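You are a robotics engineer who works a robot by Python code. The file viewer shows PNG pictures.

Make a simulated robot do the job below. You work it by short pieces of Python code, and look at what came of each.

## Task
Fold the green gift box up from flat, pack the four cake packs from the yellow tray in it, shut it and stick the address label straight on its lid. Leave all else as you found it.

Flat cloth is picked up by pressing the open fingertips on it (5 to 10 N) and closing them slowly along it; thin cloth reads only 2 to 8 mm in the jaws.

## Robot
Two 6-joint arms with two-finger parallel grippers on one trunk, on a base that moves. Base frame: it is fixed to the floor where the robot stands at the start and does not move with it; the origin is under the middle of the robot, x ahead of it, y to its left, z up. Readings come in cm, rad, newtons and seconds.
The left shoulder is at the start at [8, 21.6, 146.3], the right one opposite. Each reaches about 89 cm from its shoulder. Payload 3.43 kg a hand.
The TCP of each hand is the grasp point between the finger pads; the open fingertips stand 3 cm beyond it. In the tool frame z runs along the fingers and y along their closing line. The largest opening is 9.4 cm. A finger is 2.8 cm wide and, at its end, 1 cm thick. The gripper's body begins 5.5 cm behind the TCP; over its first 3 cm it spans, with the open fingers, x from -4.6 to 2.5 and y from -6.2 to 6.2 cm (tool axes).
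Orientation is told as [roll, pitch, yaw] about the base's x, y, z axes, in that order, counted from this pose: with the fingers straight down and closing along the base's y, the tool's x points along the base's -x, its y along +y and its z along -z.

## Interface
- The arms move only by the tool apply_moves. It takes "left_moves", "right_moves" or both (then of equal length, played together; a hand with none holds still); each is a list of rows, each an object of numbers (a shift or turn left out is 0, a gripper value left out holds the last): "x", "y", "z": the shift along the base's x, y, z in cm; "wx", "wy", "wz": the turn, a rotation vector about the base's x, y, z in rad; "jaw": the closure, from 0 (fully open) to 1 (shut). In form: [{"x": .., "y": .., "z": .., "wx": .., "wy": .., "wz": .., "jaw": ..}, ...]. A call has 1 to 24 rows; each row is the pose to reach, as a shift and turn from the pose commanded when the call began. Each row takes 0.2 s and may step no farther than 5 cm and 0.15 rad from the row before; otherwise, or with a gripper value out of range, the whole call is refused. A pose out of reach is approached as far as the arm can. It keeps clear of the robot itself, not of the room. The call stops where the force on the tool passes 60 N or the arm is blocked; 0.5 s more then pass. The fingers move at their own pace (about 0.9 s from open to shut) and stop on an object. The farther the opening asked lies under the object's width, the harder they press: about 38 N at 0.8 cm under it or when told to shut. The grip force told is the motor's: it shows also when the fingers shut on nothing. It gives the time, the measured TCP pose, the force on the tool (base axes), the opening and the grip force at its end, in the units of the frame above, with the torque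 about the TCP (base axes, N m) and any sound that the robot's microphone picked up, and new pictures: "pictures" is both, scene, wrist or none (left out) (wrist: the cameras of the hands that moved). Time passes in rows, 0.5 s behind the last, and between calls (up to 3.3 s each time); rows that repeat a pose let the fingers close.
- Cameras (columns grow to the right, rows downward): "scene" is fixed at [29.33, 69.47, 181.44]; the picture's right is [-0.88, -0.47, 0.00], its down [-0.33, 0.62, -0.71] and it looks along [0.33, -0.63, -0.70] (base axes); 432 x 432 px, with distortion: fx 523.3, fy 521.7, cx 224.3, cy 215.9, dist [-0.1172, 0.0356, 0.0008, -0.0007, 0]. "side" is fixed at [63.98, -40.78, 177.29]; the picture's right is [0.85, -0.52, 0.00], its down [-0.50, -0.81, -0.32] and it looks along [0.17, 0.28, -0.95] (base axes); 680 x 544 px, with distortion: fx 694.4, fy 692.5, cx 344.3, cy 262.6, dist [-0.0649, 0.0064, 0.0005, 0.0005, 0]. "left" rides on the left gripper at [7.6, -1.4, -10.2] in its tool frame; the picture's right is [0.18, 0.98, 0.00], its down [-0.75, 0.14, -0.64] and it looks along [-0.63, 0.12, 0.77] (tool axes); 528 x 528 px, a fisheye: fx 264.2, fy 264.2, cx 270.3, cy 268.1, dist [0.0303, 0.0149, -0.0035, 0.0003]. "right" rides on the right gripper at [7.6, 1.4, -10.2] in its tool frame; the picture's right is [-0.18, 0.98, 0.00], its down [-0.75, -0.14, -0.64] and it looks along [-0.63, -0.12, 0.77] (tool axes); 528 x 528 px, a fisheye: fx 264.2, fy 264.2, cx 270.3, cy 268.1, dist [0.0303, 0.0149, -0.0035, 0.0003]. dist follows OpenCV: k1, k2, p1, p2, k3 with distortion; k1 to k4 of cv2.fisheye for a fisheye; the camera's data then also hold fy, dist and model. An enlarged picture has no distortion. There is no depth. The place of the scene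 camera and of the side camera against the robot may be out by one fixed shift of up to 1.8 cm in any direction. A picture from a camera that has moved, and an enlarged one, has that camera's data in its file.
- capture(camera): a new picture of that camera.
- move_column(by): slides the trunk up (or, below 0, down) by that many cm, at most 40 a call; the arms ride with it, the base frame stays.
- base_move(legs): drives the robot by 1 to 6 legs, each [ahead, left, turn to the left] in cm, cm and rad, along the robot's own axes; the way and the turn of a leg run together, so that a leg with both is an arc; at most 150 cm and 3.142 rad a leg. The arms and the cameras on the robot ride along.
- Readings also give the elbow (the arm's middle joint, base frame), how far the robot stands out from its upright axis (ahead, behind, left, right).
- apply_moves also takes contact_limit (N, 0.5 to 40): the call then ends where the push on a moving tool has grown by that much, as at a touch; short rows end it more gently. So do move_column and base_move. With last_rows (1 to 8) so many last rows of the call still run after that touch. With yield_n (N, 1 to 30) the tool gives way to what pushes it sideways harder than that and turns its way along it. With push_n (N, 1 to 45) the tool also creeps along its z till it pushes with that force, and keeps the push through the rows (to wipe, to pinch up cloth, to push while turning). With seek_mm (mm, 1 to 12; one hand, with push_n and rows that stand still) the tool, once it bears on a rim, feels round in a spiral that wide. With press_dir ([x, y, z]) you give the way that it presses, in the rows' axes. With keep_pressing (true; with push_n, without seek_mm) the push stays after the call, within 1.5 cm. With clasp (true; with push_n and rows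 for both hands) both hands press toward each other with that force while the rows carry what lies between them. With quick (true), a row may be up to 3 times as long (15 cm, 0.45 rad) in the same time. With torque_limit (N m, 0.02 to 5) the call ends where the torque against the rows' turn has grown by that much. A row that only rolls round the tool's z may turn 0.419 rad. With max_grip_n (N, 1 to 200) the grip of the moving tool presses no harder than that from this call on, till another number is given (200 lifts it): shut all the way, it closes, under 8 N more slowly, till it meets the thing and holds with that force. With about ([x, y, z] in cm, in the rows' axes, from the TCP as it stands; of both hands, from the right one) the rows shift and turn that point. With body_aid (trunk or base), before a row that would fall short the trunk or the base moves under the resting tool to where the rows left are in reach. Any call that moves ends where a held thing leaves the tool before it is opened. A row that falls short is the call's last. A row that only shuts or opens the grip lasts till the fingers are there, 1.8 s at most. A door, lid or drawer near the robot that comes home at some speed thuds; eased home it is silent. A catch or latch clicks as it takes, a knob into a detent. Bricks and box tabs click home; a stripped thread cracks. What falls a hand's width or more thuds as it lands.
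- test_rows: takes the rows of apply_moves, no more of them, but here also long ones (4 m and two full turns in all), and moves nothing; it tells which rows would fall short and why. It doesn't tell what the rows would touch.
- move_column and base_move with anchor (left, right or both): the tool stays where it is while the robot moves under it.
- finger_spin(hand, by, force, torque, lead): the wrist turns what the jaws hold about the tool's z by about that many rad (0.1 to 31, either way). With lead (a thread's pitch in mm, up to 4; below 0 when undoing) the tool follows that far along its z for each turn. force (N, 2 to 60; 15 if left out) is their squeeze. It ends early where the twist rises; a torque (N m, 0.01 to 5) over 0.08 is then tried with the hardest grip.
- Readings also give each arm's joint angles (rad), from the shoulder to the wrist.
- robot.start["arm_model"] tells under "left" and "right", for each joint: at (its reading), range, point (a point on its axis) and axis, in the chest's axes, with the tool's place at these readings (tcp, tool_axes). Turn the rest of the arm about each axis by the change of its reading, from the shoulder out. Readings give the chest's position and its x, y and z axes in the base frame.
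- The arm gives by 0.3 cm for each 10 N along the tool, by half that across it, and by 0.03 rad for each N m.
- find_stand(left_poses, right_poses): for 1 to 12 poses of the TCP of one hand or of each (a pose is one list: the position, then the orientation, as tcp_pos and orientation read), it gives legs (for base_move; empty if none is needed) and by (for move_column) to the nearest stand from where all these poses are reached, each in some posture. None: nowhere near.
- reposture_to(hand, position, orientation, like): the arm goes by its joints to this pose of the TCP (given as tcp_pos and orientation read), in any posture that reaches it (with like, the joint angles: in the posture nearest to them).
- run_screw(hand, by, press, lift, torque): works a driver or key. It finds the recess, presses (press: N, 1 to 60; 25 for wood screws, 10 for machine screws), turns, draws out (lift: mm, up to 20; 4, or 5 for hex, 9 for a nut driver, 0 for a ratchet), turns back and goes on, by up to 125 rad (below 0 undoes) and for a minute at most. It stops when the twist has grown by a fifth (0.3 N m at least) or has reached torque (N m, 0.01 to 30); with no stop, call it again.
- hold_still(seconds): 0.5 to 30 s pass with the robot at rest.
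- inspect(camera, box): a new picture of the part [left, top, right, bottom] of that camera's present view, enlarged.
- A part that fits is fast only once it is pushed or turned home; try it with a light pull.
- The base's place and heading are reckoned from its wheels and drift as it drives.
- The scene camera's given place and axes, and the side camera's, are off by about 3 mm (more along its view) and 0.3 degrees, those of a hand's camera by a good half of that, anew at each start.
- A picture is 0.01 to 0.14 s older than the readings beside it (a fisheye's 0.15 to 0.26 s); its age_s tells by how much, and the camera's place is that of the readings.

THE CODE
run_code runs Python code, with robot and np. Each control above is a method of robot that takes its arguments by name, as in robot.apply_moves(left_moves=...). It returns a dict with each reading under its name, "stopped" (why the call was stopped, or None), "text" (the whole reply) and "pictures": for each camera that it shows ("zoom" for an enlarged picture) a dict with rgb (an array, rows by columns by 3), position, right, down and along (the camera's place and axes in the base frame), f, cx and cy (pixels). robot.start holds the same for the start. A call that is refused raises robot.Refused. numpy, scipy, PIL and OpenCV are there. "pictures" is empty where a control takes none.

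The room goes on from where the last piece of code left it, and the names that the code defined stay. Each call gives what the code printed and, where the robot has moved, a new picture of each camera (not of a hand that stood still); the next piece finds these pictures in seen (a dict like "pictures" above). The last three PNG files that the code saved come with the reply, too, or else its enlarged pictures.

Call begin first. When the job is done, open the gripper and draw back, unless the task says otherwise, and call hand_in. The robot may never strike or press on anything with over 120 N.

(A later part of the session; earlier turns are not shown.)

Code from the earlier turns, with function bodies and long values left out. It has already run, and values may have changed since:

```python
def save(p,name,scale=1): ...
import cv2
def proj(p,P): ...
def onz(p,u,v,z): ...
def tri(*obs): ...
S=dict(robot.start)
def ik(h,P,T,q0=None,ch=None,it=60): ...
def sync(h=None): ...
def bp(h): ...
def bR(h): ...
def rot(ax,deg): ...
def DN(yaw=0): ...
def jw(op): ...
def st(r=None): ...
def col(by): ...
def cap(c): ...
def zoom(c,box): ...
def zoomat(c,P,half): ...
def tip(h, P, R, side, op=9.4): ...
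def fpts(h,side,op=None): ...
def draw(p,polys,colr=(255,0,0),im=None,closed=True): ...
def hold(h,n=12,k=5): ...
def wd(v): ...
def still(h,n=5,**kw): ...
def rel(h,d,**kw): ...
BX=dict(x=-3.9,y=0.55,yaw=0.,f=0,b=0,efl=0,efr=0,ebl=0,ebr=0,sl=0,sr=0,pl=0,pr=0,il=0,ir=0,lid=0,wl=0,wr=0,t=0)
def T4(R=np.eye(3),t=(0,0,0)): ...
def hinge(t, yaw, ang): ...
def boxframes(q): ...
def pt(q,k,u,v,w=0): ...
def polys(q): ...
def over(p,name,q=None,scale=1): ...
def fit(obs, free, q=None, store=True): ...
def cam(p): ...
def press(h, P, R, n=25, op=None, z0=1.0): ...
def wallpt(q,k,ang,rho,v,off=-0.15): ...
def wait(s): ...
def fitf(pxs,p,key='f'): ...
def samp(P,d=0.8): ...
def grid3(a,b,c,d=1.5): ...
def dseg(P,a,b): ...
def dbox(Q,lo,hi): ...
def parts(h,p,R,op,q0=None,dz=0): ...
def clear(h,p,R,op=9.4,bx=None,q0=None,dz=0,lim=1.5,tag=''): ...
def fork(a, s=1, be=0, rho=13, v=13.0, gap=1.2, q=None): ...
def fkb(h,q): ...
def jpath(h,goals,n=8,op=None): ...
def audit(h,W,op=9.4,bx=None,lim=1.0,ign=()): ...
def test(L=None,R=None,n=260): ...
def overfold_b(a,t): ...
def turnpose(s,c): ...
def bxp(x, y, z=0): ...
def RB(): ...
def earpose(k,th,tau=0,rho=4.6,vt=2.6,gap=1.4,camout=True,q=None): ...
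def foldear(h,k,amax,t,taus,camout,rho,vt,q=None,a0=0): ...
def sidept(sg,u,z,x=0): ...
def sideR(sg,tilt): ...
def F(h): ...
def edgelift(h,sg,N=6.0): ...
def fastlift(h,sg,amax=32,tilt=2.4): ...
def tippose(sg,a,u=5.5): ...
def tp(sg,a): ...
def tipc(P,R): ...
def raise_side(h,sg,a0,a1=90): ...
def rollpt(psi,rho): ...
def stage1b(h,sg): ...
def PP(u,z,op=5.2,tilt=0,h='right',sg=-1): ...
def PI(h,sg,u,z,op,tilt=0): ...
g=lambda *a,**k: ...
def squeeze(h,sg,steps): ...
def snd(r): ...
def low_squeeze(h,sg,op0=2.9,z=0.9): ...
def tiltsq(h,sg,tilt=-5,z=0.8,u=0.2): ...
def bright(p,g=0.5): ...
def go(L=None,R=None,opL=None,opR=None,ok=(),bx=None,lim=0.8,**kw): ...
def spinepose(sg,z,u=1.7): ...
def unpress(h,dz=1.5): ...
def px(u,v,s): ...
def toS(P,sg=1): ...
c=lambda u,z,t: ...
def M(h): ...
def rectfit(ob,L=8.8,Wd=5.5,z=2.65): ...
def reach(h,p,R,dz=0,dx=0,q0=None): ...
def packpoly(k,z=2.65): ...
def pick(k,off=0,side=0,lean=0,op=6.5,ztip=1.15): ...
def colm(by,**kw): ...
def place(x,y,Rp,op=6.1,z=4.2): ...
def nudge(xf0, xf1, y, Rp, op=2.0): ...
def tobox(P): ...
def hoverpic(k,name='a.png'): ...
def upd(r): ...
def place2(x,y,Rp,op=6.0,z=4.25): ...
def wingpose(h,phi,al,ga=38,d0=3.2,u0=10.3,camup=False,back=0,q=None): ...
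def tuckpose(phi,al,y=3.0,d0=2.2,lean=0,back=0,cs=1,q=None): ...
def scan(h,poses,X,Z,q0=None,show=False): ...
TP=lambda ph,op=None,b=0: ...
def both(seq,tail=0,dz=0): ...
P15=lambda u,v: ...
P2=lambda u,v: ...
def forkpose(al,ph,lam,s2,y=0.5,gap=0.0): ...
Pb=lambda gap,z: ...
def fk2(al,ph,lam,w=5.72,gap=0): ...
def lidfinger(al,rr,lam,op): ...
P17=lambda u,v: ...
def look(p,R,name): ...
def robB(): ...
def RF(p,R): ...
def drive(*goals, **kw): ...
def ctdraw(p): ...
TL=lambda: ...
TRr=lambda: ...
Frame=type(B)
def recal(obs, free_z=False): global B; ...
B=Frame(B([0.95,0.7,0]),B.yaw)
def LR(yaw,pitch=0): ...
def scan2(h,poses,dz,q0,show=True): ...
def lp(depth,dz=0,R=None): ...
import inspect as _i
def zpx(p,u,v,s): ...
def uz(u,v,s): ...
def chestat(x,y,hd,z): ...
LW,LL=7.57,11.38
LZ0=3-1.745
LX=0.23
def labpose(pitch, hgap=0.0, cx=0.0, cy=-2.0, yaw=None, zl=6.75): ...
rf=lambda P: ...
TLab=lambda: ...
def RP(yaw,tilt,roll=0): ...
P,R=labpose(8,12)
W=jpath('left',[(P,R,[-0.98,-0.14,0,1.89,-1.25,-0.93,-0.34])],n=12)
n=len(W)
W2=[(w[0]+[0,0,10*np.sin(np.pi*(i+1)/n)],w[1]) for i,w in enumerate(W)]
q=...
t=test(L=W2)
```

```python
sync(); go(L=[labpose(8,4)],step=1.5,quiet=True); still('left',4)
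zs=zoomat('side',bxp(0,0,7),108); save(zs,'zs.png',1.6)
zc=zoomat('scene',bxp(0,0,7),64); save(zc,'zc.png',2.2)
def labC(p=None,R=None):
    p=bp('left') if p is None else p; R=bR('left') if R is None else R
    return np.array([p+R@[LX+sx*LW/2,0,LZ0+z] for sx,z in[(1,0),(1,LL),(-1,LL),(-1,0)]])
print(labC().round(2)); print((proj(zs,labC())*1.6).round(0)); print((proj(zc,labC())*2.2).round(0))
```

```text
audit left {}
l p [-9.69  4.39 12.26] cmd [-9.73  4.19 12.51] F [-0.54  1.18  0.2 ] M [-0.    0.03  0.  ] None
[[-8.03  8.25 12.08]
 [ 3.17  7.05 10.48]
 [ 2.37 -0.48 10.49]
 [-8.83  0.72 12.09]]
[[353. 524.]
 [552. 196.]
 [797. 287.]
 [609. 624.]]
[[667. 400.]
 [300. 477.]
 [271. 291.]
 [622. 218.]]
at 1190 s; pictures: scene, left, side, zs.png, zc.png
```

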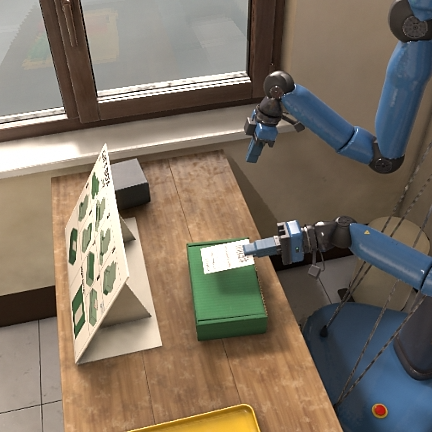

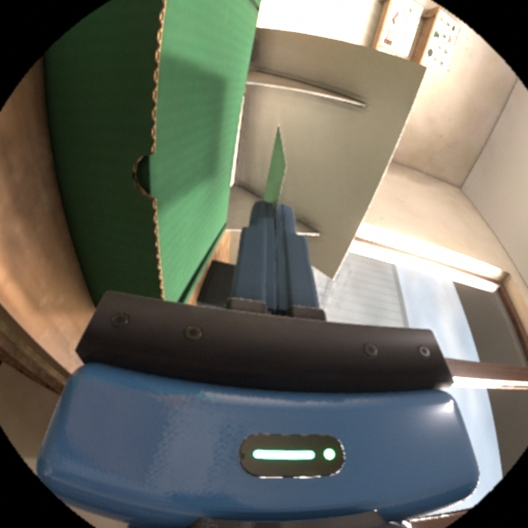

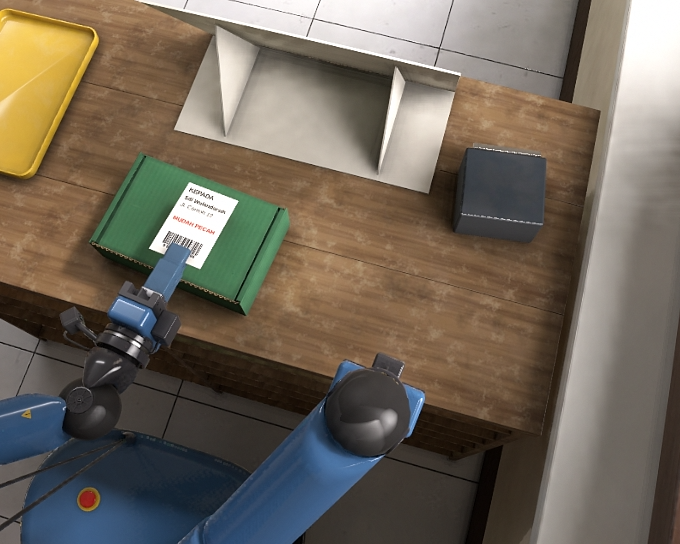

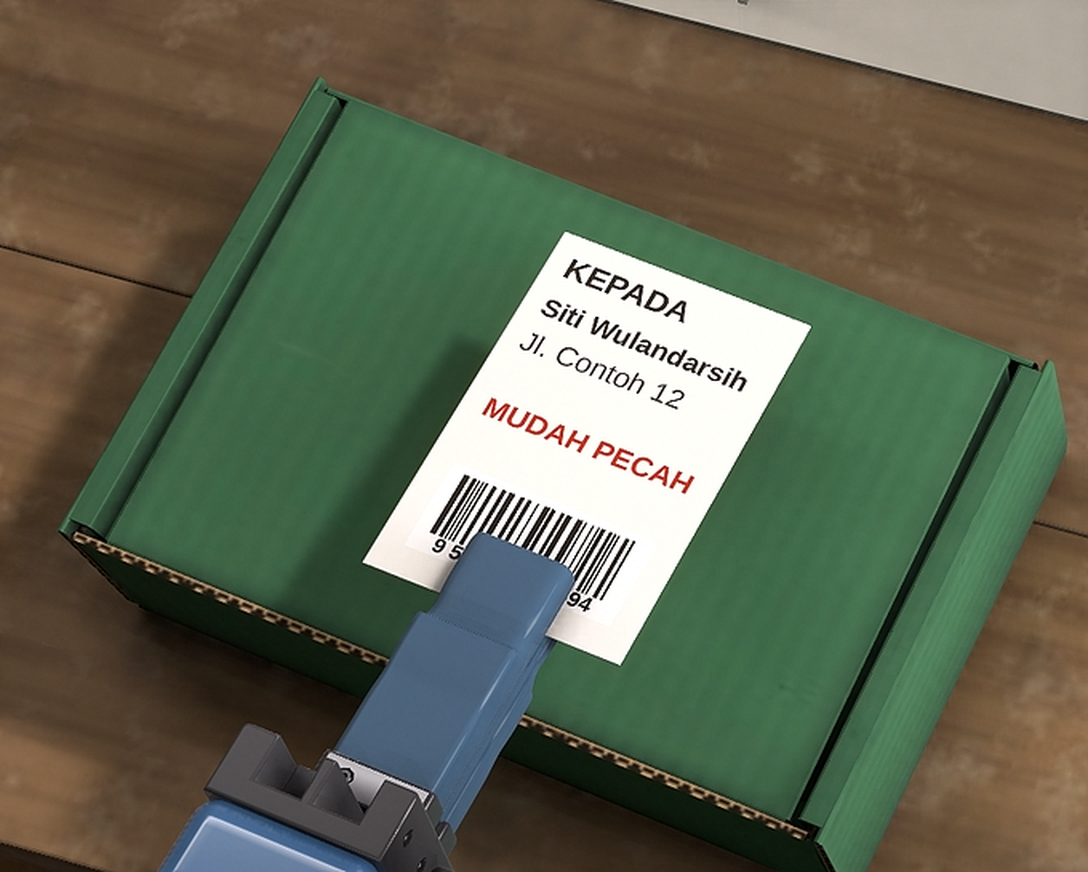

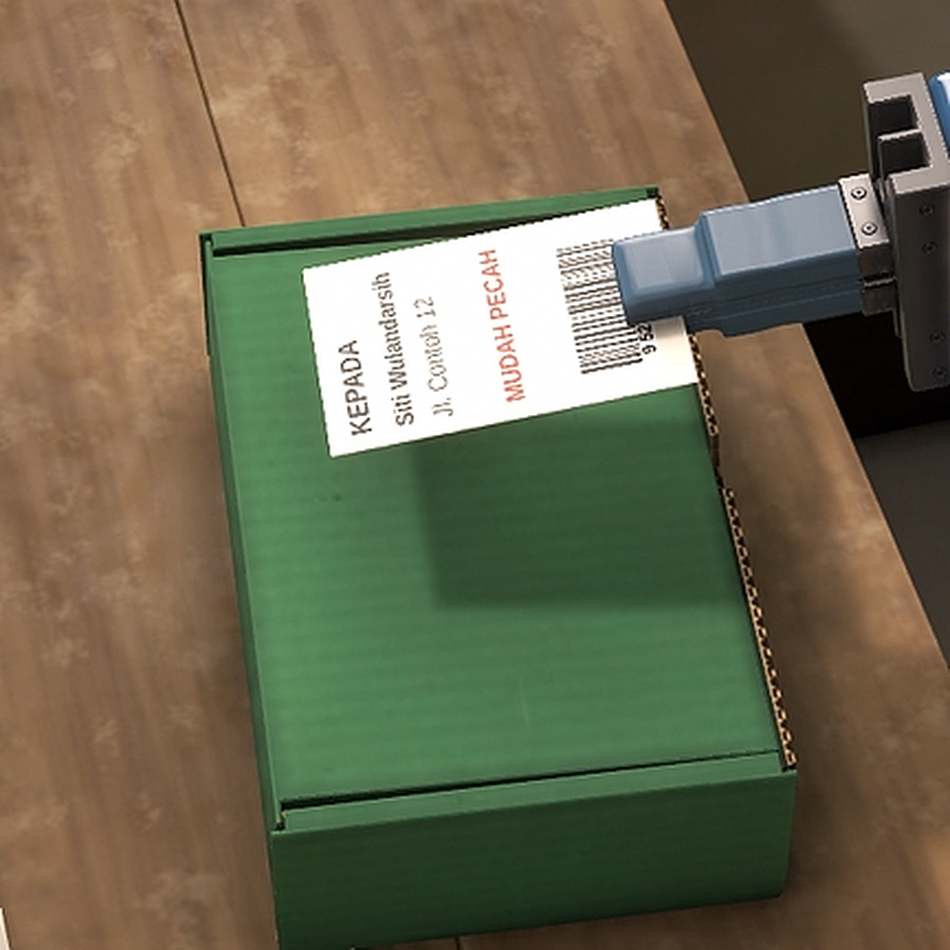

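```python
su=[(362,562),(565,232),(811,325),(621,665)]; cu=[(698,382),(331,457),(302,268),(654,199)]
T=np.array([tri((zs,*uz(*a,1.6)),(zc,*uz(*b,2.2)))[0] for a,b in zip(su,cu)]); print(T.round(2)); print((T-labC()).round(2))
ang=lambda a,b:np.degrees(np.arctan2(*(np.array(b)-a)[[1,0]]))
print('label',ang(T[0],T[1]),ang(T[3],T[2]),ang(T[2],T[1])-90,ang(T[3],T[0])-90,'fk',ang(labC()[0],labC()[1]))
Lp={k:onz(zs,*uz(*uv,1.6),z) for k,uv,z in [('bl',(347,101),6.8),('fl',(108,541),6.5),('br',(1009,356),6.8),('fr',(790,820),6.5),('rl',(76,531),6.65),('rr',(806,831),6.65),('hl',(328,89),6.8),('hr',(1032,363),6.8)]}
for k,v in Lp.items(): print(k,v.round(2))
print('lid',ang(Lp['fl'],Lp['bl']),ang(Lp['fr'],Lp['br']),ang(Lp['rr'],Lp['rl'])-90,ang(Lp['hr'],Lp['hl'])-90)
print('centre',np.mean([Lp[k] for k in('bl','fl','br','fr')],0).round(2), bxp(0,0))
```

```text
[[-9.07  7.7  12.05]
 [ 2.15  6.39 10.42]
 [ 1.28 -1.2  10.58]
 [-9.94  0.1  12.08]]
[[-1.04 -0.55 -0.02]
 [-1.02 -0.66 -0.06]
 [-1.09 -0.72  0.09]
 [-1.11 -0.62 -0.01]]
label -6.663071434881741 -6.603175205773956 -6.510249295447849 -6.527567063871345 fk -6.107980920600428
bl [ 5.94 15.35  6.8 ]
fl [-8.83 16.98  6.5 ]
br [ 3.43 -5.96  6.8 ]
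fr [-11.37  -4.27   6.5 ]
rl [-8.83 17.9   6.65]
rr [-11.58  -4.83   6.65]
hl [ 6.16 16.03  6.8 ]
hr [ 3.4  -6.66  6.8 ]
lid -6.316063809650018 -6.525787099893135 -6.904431559281846 -6.929675963669283
centre [-2.71  5.53  6.65] [-2.71  5.65  0.  ]
at 1190 s; pictures: none, as the robot has not moved
```

```python
c=labC().mean(0)*[1,1,0]; d=(T-labC()).mean(0)*[1,1,0]; dy=-6.58-ang(labC()[0],labC()[1]); Rz=rot('z',dy)
B=Frame(B(Rz.T@(-c-d)+c),B.yaw-np.radians(dy)); sync(); print(robB()); print((T-labC()).round(2))
BX['y']=5.53; BX['yaw']=180-6.6
P,R=labpose(9.5,0.6,zl=6.77); print(P)
go(L=[(P,R)],step=0.6,quiet=True,contact_limit=3); still('left',5)
zs=zoomat('side',bxp(0,-2,7),70); save(zs,'zs.png',1.6)
zc=zoomat('scene',bxp(0,-2,7),42); save(zc,'zc.png',2.2)
zl=zoom('left',[200,100,340,260]); save(zl,'zl.png',1.5)
print(labC().round(2)); print((proj(zs,labC())*1.6).round(0)); print((proj(zc,labC())*2.2).round(0))
```

```text
(array([-56.04,  10.26,   0.  ]), np.float64(-0.557257315187368))
[[-0.01  0.05 -0.02]
 [ 0.01  0.03 -0.06]
 [ 0.01 -0.04  0.09]
 [-0.02 -0.03 -0.01]]
[-9.69  4.09  9.46]
audit left {}
l p [-9.73  4.07  9.6 ] cmd [-9.69  4.09  9.46] F [ 0.28  0.01 -0.1 ] M [ 0.01 -0.01  0.02] None
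[[-8.05  7.92  9.41]
 [ 3.12  6.65  7.61]
 [ 2.26 -0.87  7.6 ]
 [-8.9   0.4   9.4 ]]
[[193. 586.]
 [496.  96.]
 [864. 237.]
 [578. 740.]]
[[782. 515.]
 [232. 634.]
 [192. 352.]
 [718. 238.]]
at 1193 s; pictures: scene, left, side, zs.png, zc.png, zl.png
```

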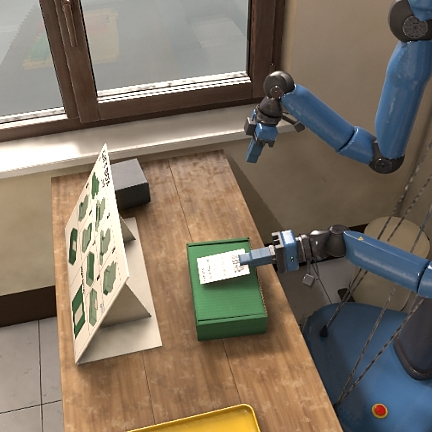

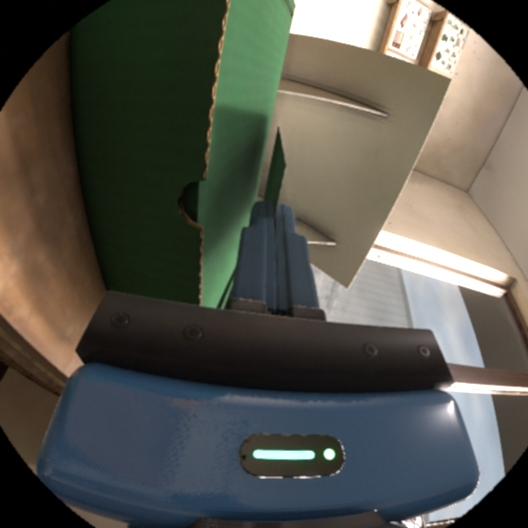

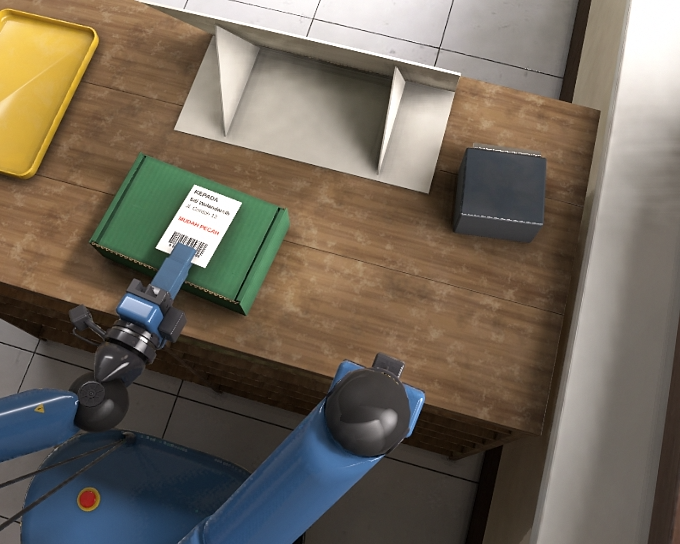

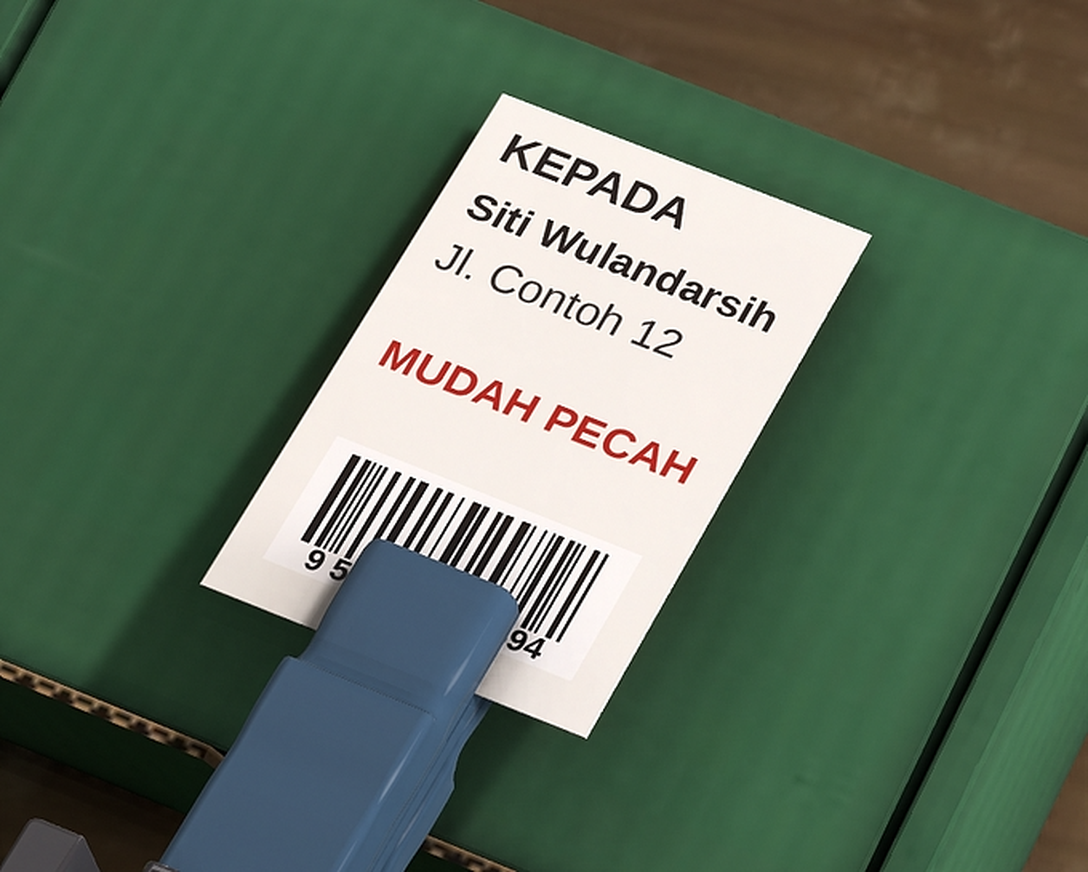

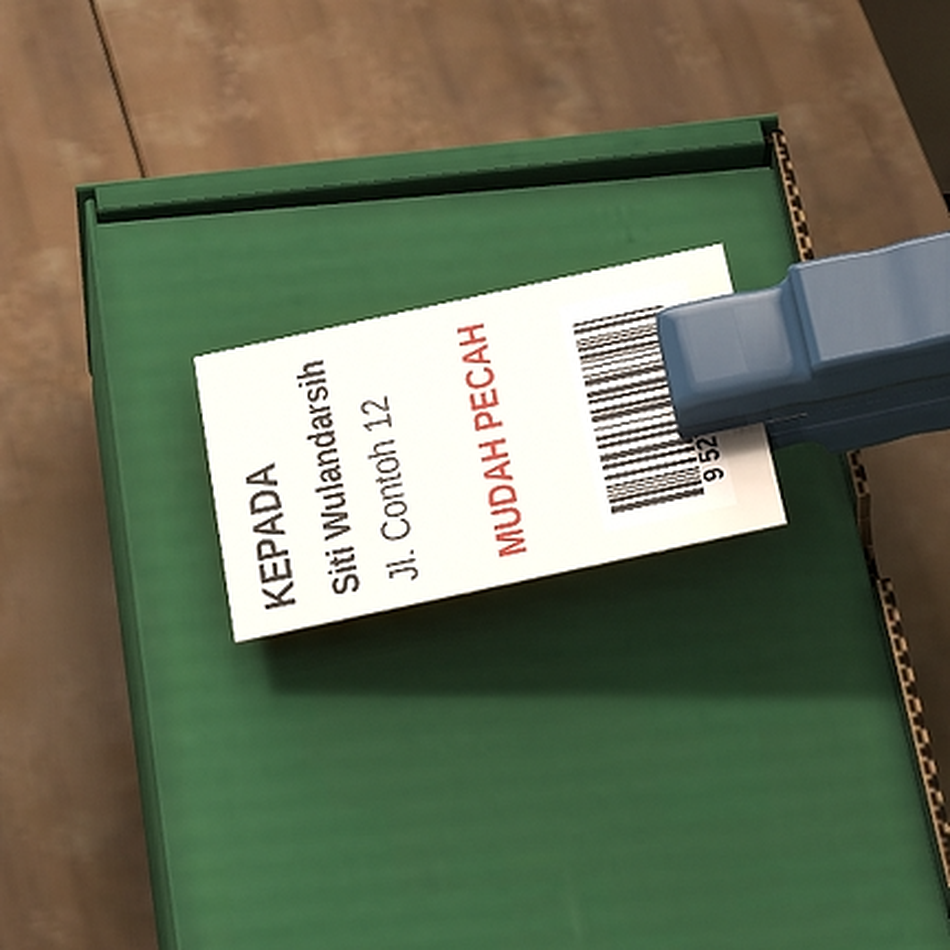

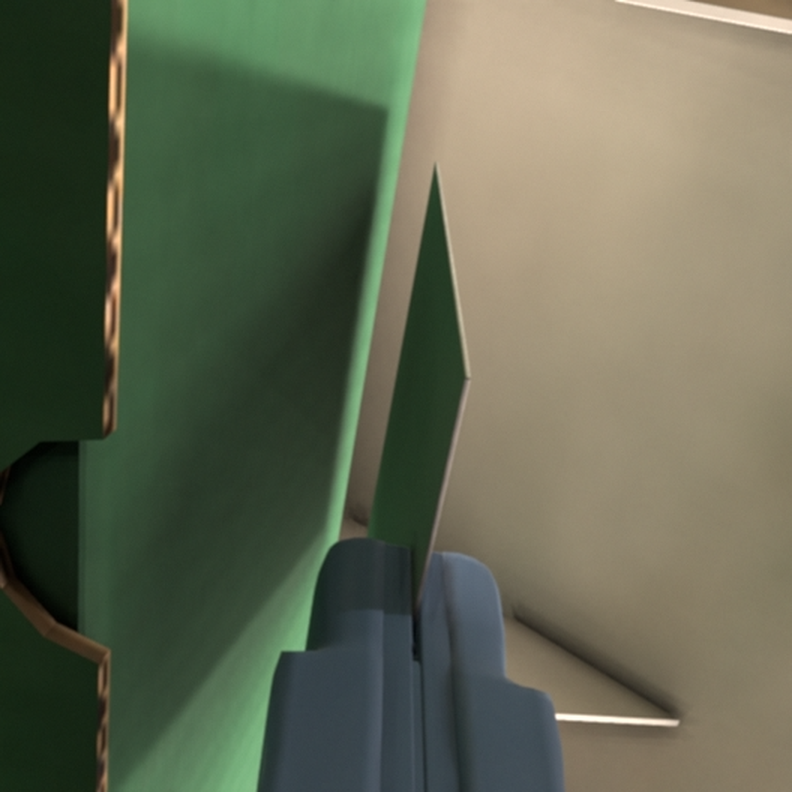

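```python
su=[(201,584),(503,93),(872,236),(587,738)]; cu=[(788,522),(235,642),(194,356),(723,243)]
T=np.array([tri((zs,*uz(*a,1.6)),(zc,*uz(*b,2.2)))[0] for a,b in zip(su,cu)]); print(T.round(2)); print((T-labC()).round(2))
tb=lambda P:(np.array(P)-bxp(0,0))@RB()
print('box coords',tb(T).round(2)); print('label',ang(T[0],T[1]),ang(T[3],T[2]),ang(T[2],T[1])-90,ang(T[3],T[0])-90)
rel('left',RB()@[-0.05,0.1,-0.6],step=0.15,contact_limit=2); still('left',5)
zl=zoom('left',[200,100,340,260]); save(zl,'zl.png',1.5); print(labC().round(2))
zc=zoomat('scene',bxp(0,-2,7),42); save(zc,'zc.png',2.2)
```

```text
[[-8.04  7.92  9.26]
 [ 3.18  6.64  7.44]
 [ 2.29 -0.94  7.48]
 [-8.9   0.36  9.27]]
[[ 0.01 -0.   -0.15]
 [ 0.06 -0.01 -0.17]
 [ 0.03 -0.07 -0.12]
 [ 0.01 -0.04 -0.13]]
box coords [[-5.57  1.76  9.26]
 [ 5.72  1.78  7.44]
 [ 5.71 -5.85  7.48]
 [-5.55 -5.85  9.27]]
label -6.483894649993187 -6.614535283523063 -6.651944038384386 -6.476100393222453
l p [-9.88  4.13  8.98] cmd [-9.73  4.2   8.86] F [0.06 0.36 0.2 ] M [-0.03 -0.    0.05] None
[[-8.2   7.98  8.79]
 [ 2.97  6.71  6.99]
 [ 2.11 -0.81  6.98]
 [-9.05  0.46  8.78]]
at 1195 s; pictures: scene, left, side, zl.png, zc.png
```

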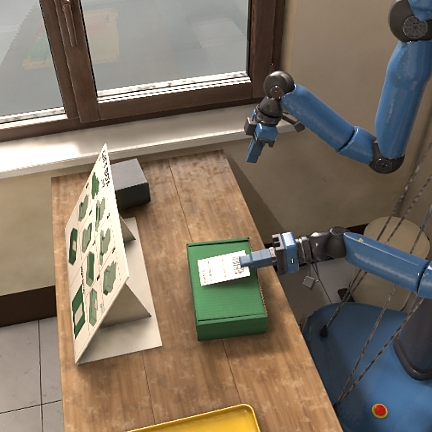

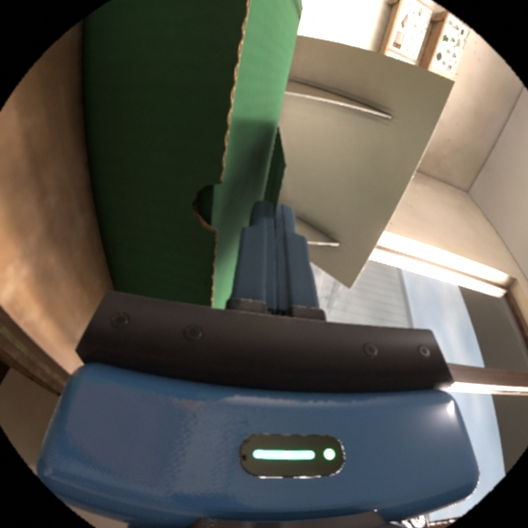

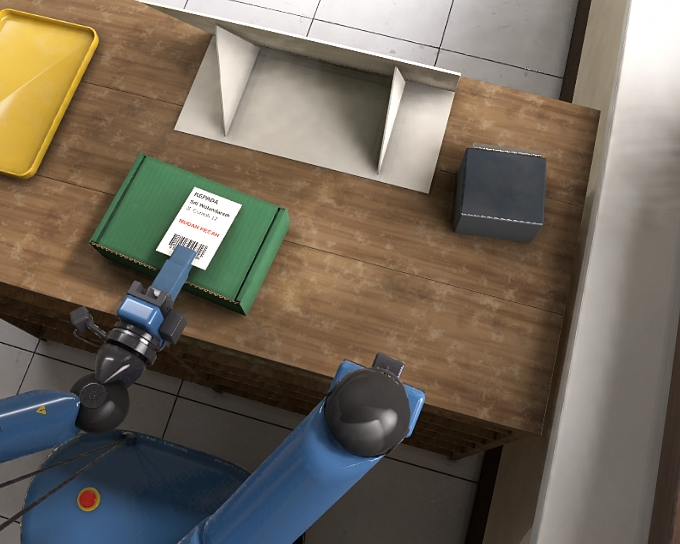

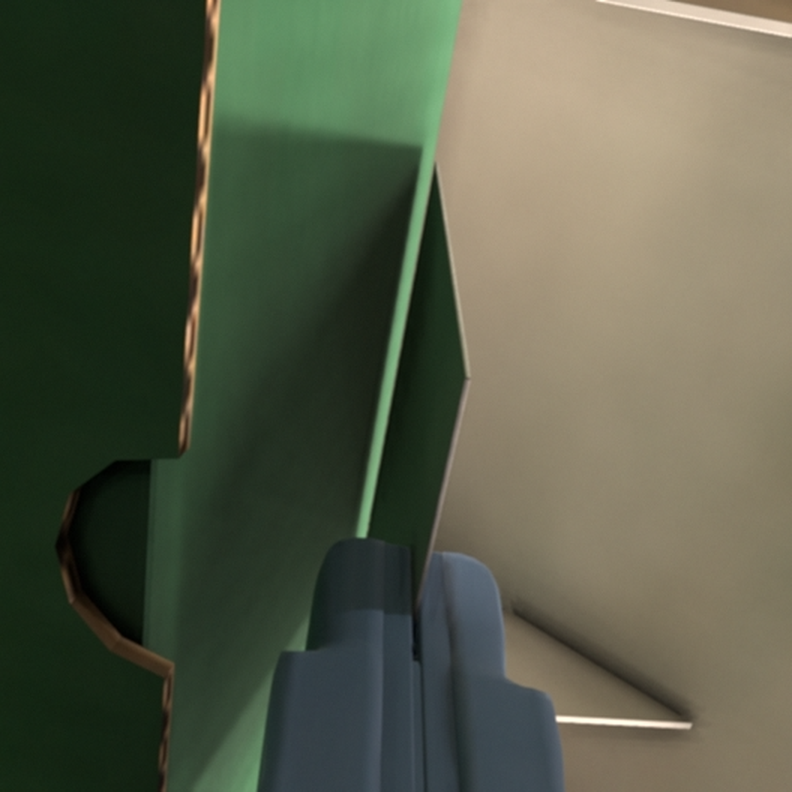

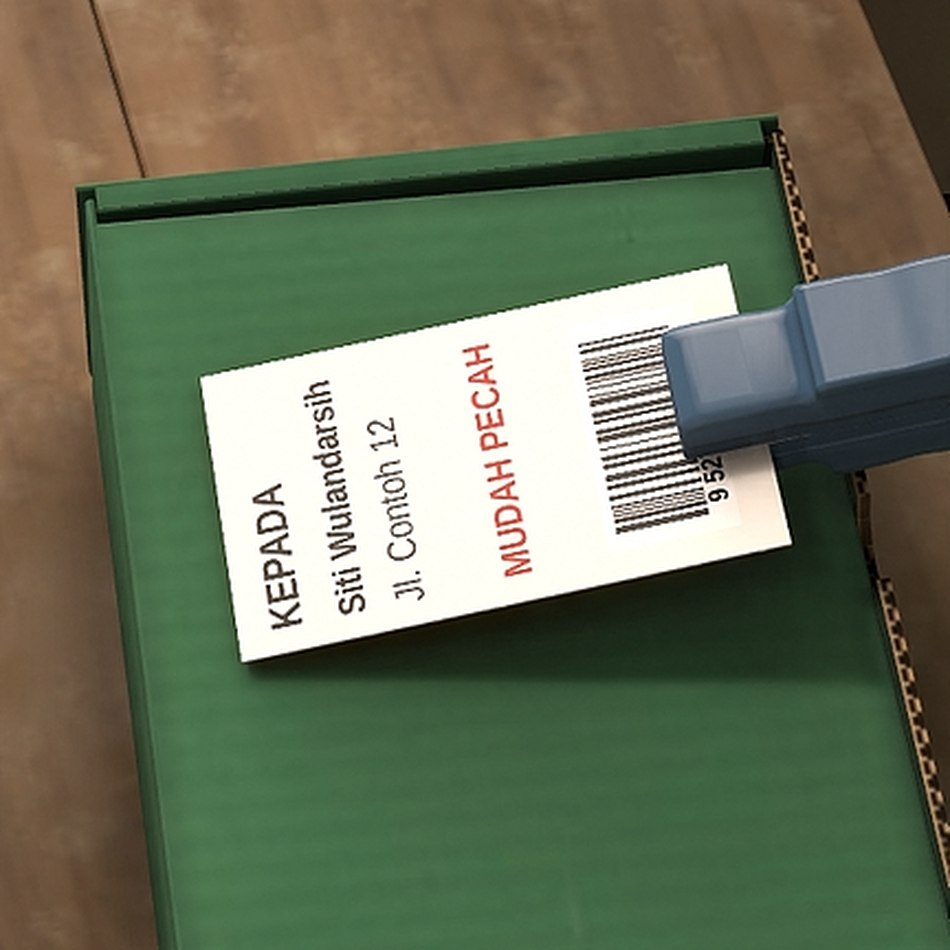

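```python
rel('left',RB()@[0.22,0,-0.15],step=0.1,contact_limit=2); still('left',3)
zl=zoom('left',[200,100,340,260]); save(zl,'zl_a.png',1.2); print(labC().round(2))
r=upd(robot.apply_moves(left_moves=[dict(jaw=jw(0.6))]*3)); st(r)
still('left',3)
zl=zoom('left',[200,100,340,260]); save(zl,'zl.png',1.2)
zs=zoomat('side',bxp(0,-2,7),70); save(zs,'zs.png',1.6)
```

```text
l p [-9.61  4.05  8.87] cmd [-9.51  4.17  8.71] F [-0.08  0.21  0.1 ] M [ 0.01 -0.03  0.01] None
[[-7.92  7.9   8.68]
 [ 3.24  6.63  6.88]
 [ 2.38 -0.89  6.87]
 [-8.78  0.38  8.67]]
t=1198.3 stop=None
 l p=[-9.6   4.05  8.84] z=[ 0.98 -0.11 -0.16] y=[ 0.16 -0.02  0.99] F=[ 0.23 -0.63  0.2 ] M=[ 0.01  0.03 -0.03] op=0.58 g=0.0
 r p=[-19.37 -26.63  16.05] z=[ 0.26 -0.03 -0.97] y=[ 0.11  0.99 -0.  ] F=[ 0.44 -0.41 -0.1 ] M=[0.01 0.04 0.03] op=0.0 g=13.9
l p [-9.6   4.05  8.84] cmd [-9.51  4.17  8.71] F [ 0.08 -0.21  0.8 ] M [ 0.01  0.02 -0.02] None
at 1199 s; pictures: scene, left, side, zl_a.png, zl.png, zs.png
```

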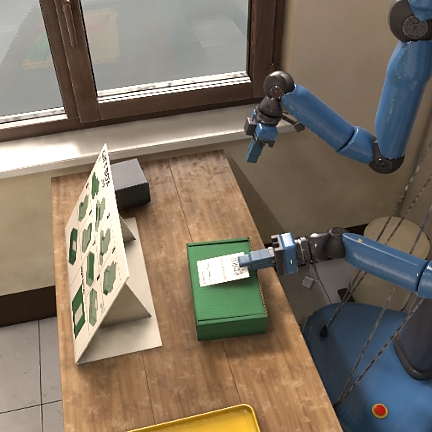

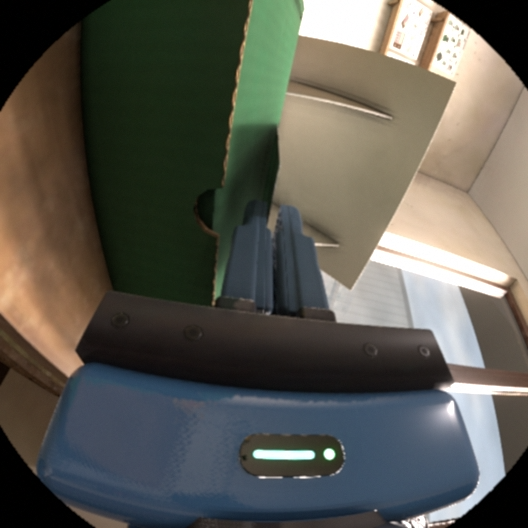

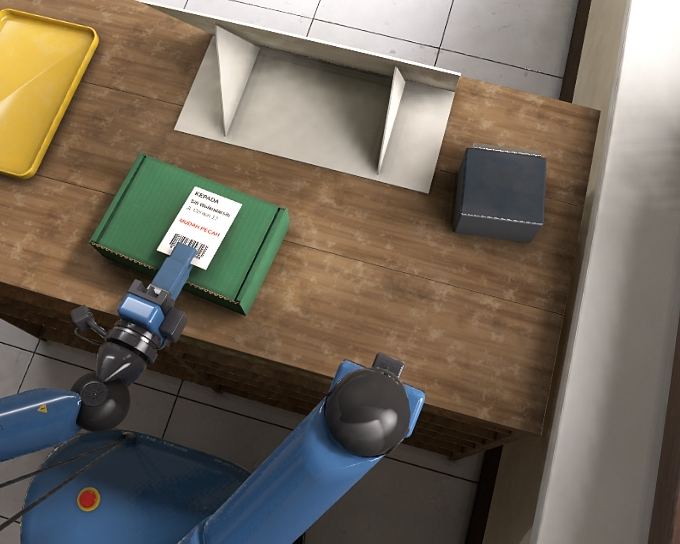

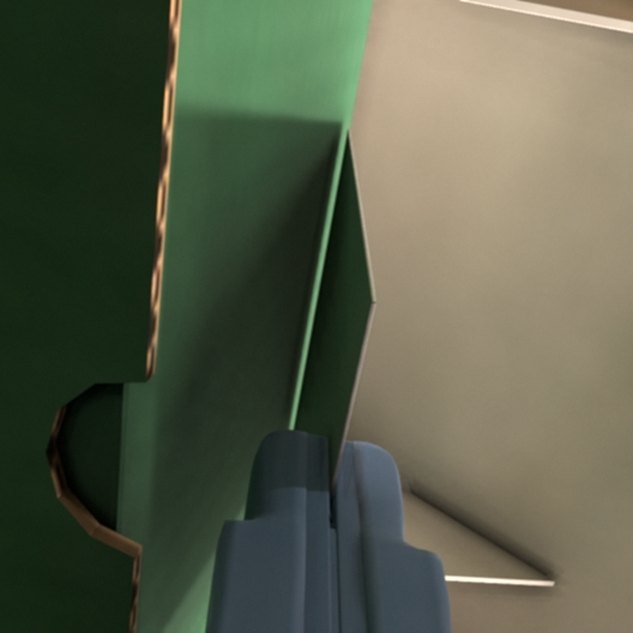

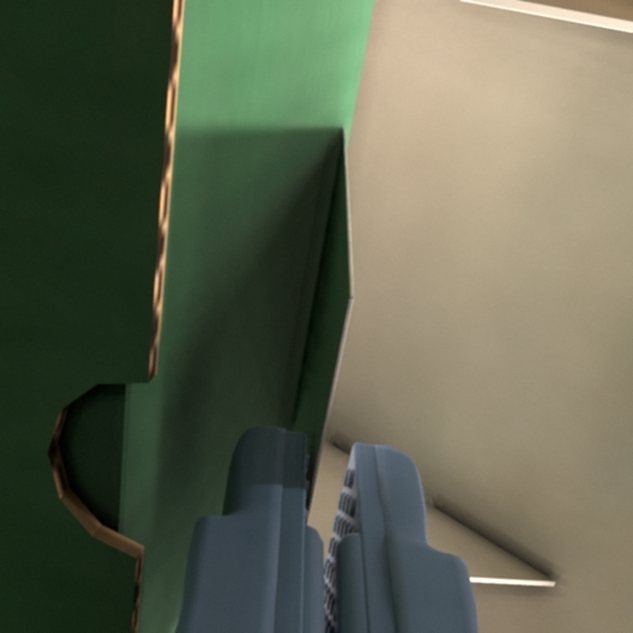

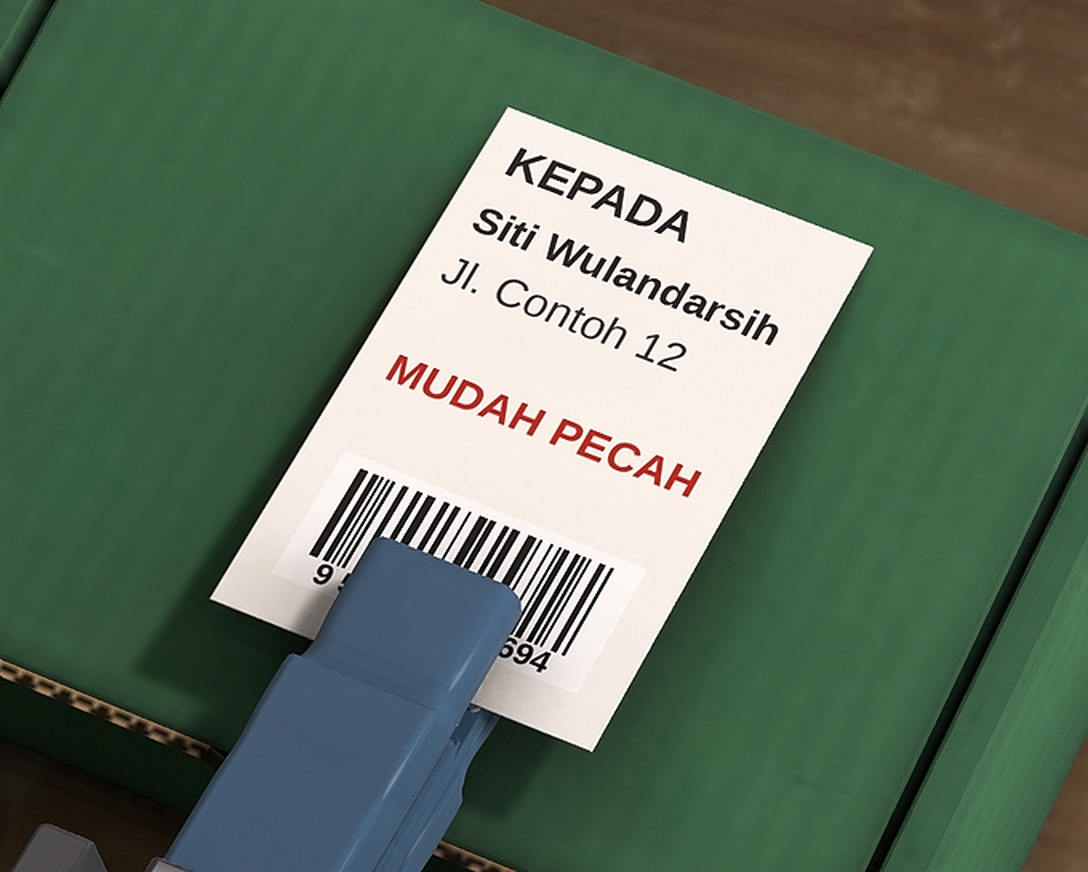

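```python
def farc(p):
    # the two far corners of the white label in a side zoom
    im=p['rgb'].astype(int); m=(im.min(2)>170).astype(np.uint8)
    n,lab,stt,_=cv2.connectedComponentsWithStats(m); k=1+np.argmax(stt[1:,4]); ys,xs=np.nonzero(lab==k)
    a=np.argmin(ys+0.2*xs); b=np.argmax(xs-0.5*ys); c_=np.argmin(xs-0.4*ys); d_=np.argmax(ys+0.3*xs)
    return [(xs[i],ys[i]) for i in (a,b,c_,d_)]
f0=farc(zs); print(f0,[tb(onz(zs,*uv,6.72)).round(2) for uv in f0[:2]])
p0=bp('left').copy()
rel('left',RB()@[-0.3,0,0],step=0.1); still('left',3); print((bp('left')-p0).round(2))
zs=zoomat('side',bxp(0,-2,7),70); save(zs,'zs.png',1.2)
f1=farc(zs); print(f1,[tb(onz(zs,*uv,6.72)).round(2) for uv in f1[:2]])
zl=zoom('left',[200,100,340,260]); save(zl,'zl.png',1.2)
```

```text
[(np.int64(317), np.int64(67)), (np.int64(545), np.int64(155)), (np.int64(132), np.int64(374)), (np.int64(369), np.int64(469))] [array([5.83, 1.83, 6.72]), array([ 5.82, -5.74,  6.72])]
l p [-9.94  4.13  8.8 ] cmd [-9.81  4.21  8.71] F [-0.08  0.35  1.5 ] M [ 0.01  0.01 -0.02] None
[-0.33  0.08 -0.04]
[(np.int64(315), np.int64(71)), (np.int64(543), np.int64(157)), (np.int64(130), np.int64(378)), (np.int64(369), np.int64(473))] [array([5.69, 1.83, 6.72]), array([ 5.74, -5.71,  6.72])]
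at 1201 s; pictures: scene, side, zs.png, zl.png
```

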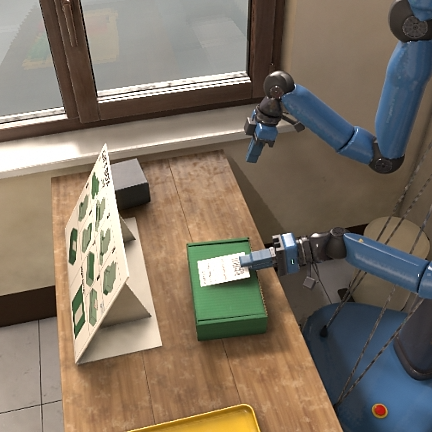

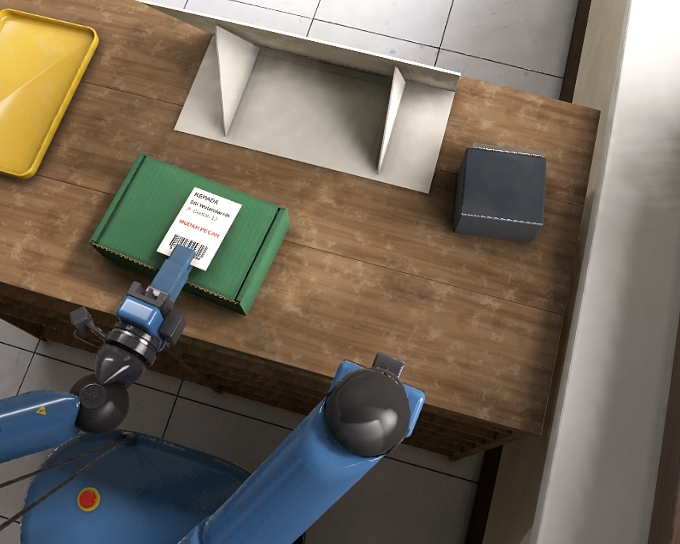

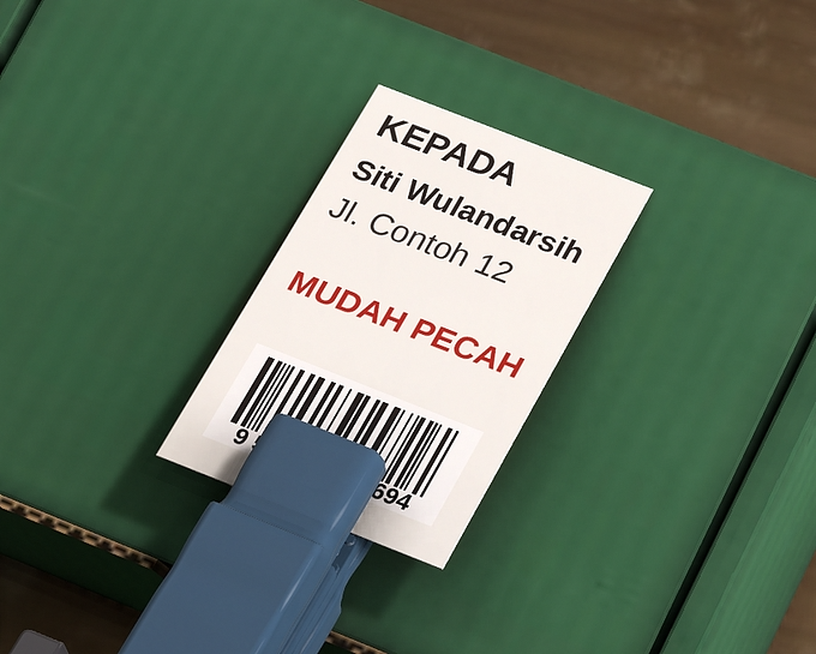

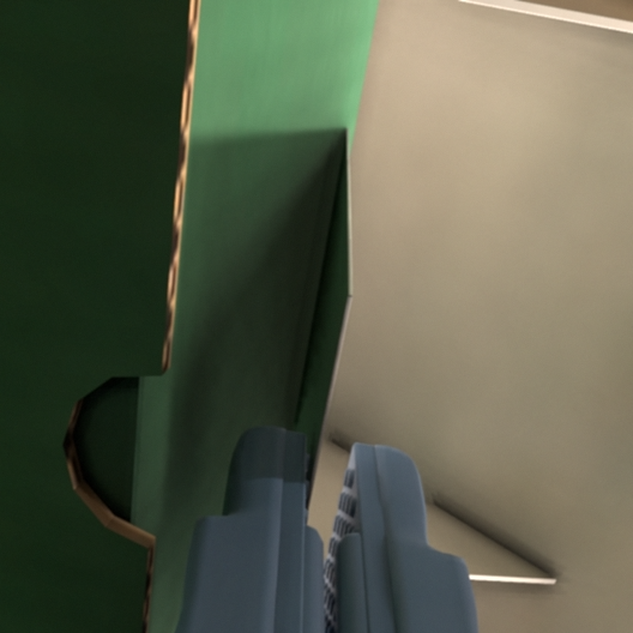

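```python
sync('right'); RH=RP(-6.6,10,90)
Ph=tipc(bxp(5.6,-2,7.9),RH)
W=[([-12,-18,20],RP(-6.6,12,40)),(Ph+[0,-3,7],RH),(Ph+[0,0,3],RH)]
test(R=W)
go(R=W,opR=0,step=2.5,quiet=True); still('right',3); sync('right')
go(R=[(Ph,RH)],opR=0,step=0.6,quiet=True,contact_limit=3); still('right',5)
print(tb(bp('right')+3*bR('right')[:,2]).round(2), S['right_mean force'])
zc=zoomat('scene',bxp(1,-2,7),42); save(zc,'zc.png',2.0)
zr=zoom('right',[170,110,370,310]); save(zr,'zr.png',1.5)
zl=zoom('left',[200,100,340,260]); save(zl,'zl.png',1.2)
```

```text
right hand would fall short: row 1, 2 (row 1: joint 5 at its end (1 is at the shoulder); short by 4.6 cm and 0.262 rad; another posture of the arm reaches the last pose; with body_aid the robot looks for a place from which the rows are in reach)
audit right {'IK': (np.float64(0.6), 11)}
Traceback (most recent call last):
  File "code227", line 5, in <module>
    go(R=W,opR=0,step=2.5,quiet=True); still('right',3); sync('right')
    ~~^^^^^^^^^^^^^^^^^^^^^^^^^^^^^^^
  File "code85", line 10, in go
    if bad: raise RuntimeError(f'audit {bad}')
            ^^^^^^^^^^^^^^^^^^^^^^^^^^^^^^^^^^
RuntimeError: audit {'IK': (np.float64(0.6), 11)}
at 1201 s; pictures: scene, side
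```

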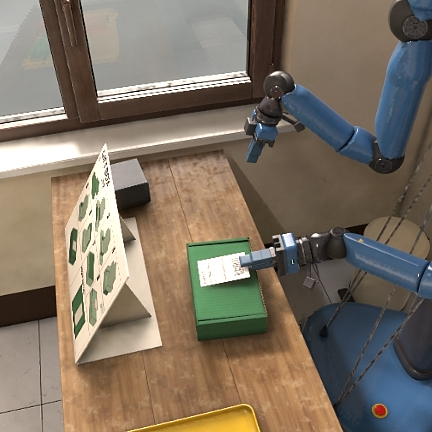

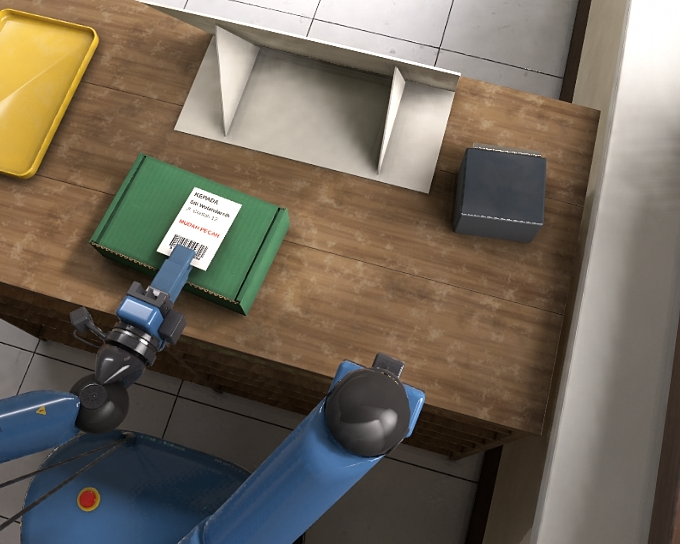

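```python
W=[([-10,-18,15],RP(-6.6,20,40)),(Ph+[0,-7,4],RP(-6.6,16,90)),(Ph+[0,0,2.5],RP(-6.6,12,90))]
t=test(R=W+[(Ph,RH)]); audit('right',W+[(Ph,RH)],0)
assert 'every row' in t
go(R=W,opR=0,step=2.0,astep=0.08,quiet=True); still('right',3); sync('right')
go(R=[(Ph,RH)],opR=0,step=0.6,quiet=True,contact_limit=3); still('right',5)
print(tb(bp('right')+3*bR('right')[:,2]).round(2), S['right_mean force'], bp('left'))
zc=zoomat('scene',bxp(1,-2,7),42); save(zc,'zc.png',2.0)
zr=zoom('right',[170,110,370,310]); save(zr,'zr.png',1.5)
zl=zoom('left',[200,100,340,260]); save(zl,'zl.png',1.2)
```

```text
every row is in reach
audit right {}
audit right {}
r p [ 2.05  3.   13.33] cmd [ 2.11  2.96 13.35] F [-0.08  0.21 -0.7 ] M [-0.01 -0.03  0.03] None
audit right {}
r p [ 2.3   3.04 10.86] cmd [ 2.11  2.96 10.85] F [-0.02  0.57 -1.4 ] M [-0.02 -0.02  0.01] None
[ 5.77 -1.89  7.9 ] [-0.05, -0.26, 0.21] [-9.93  4.14  8.8 ]
at 1210 s; pictures: scene, right, side, zc.png, zr.png, zl.png
```

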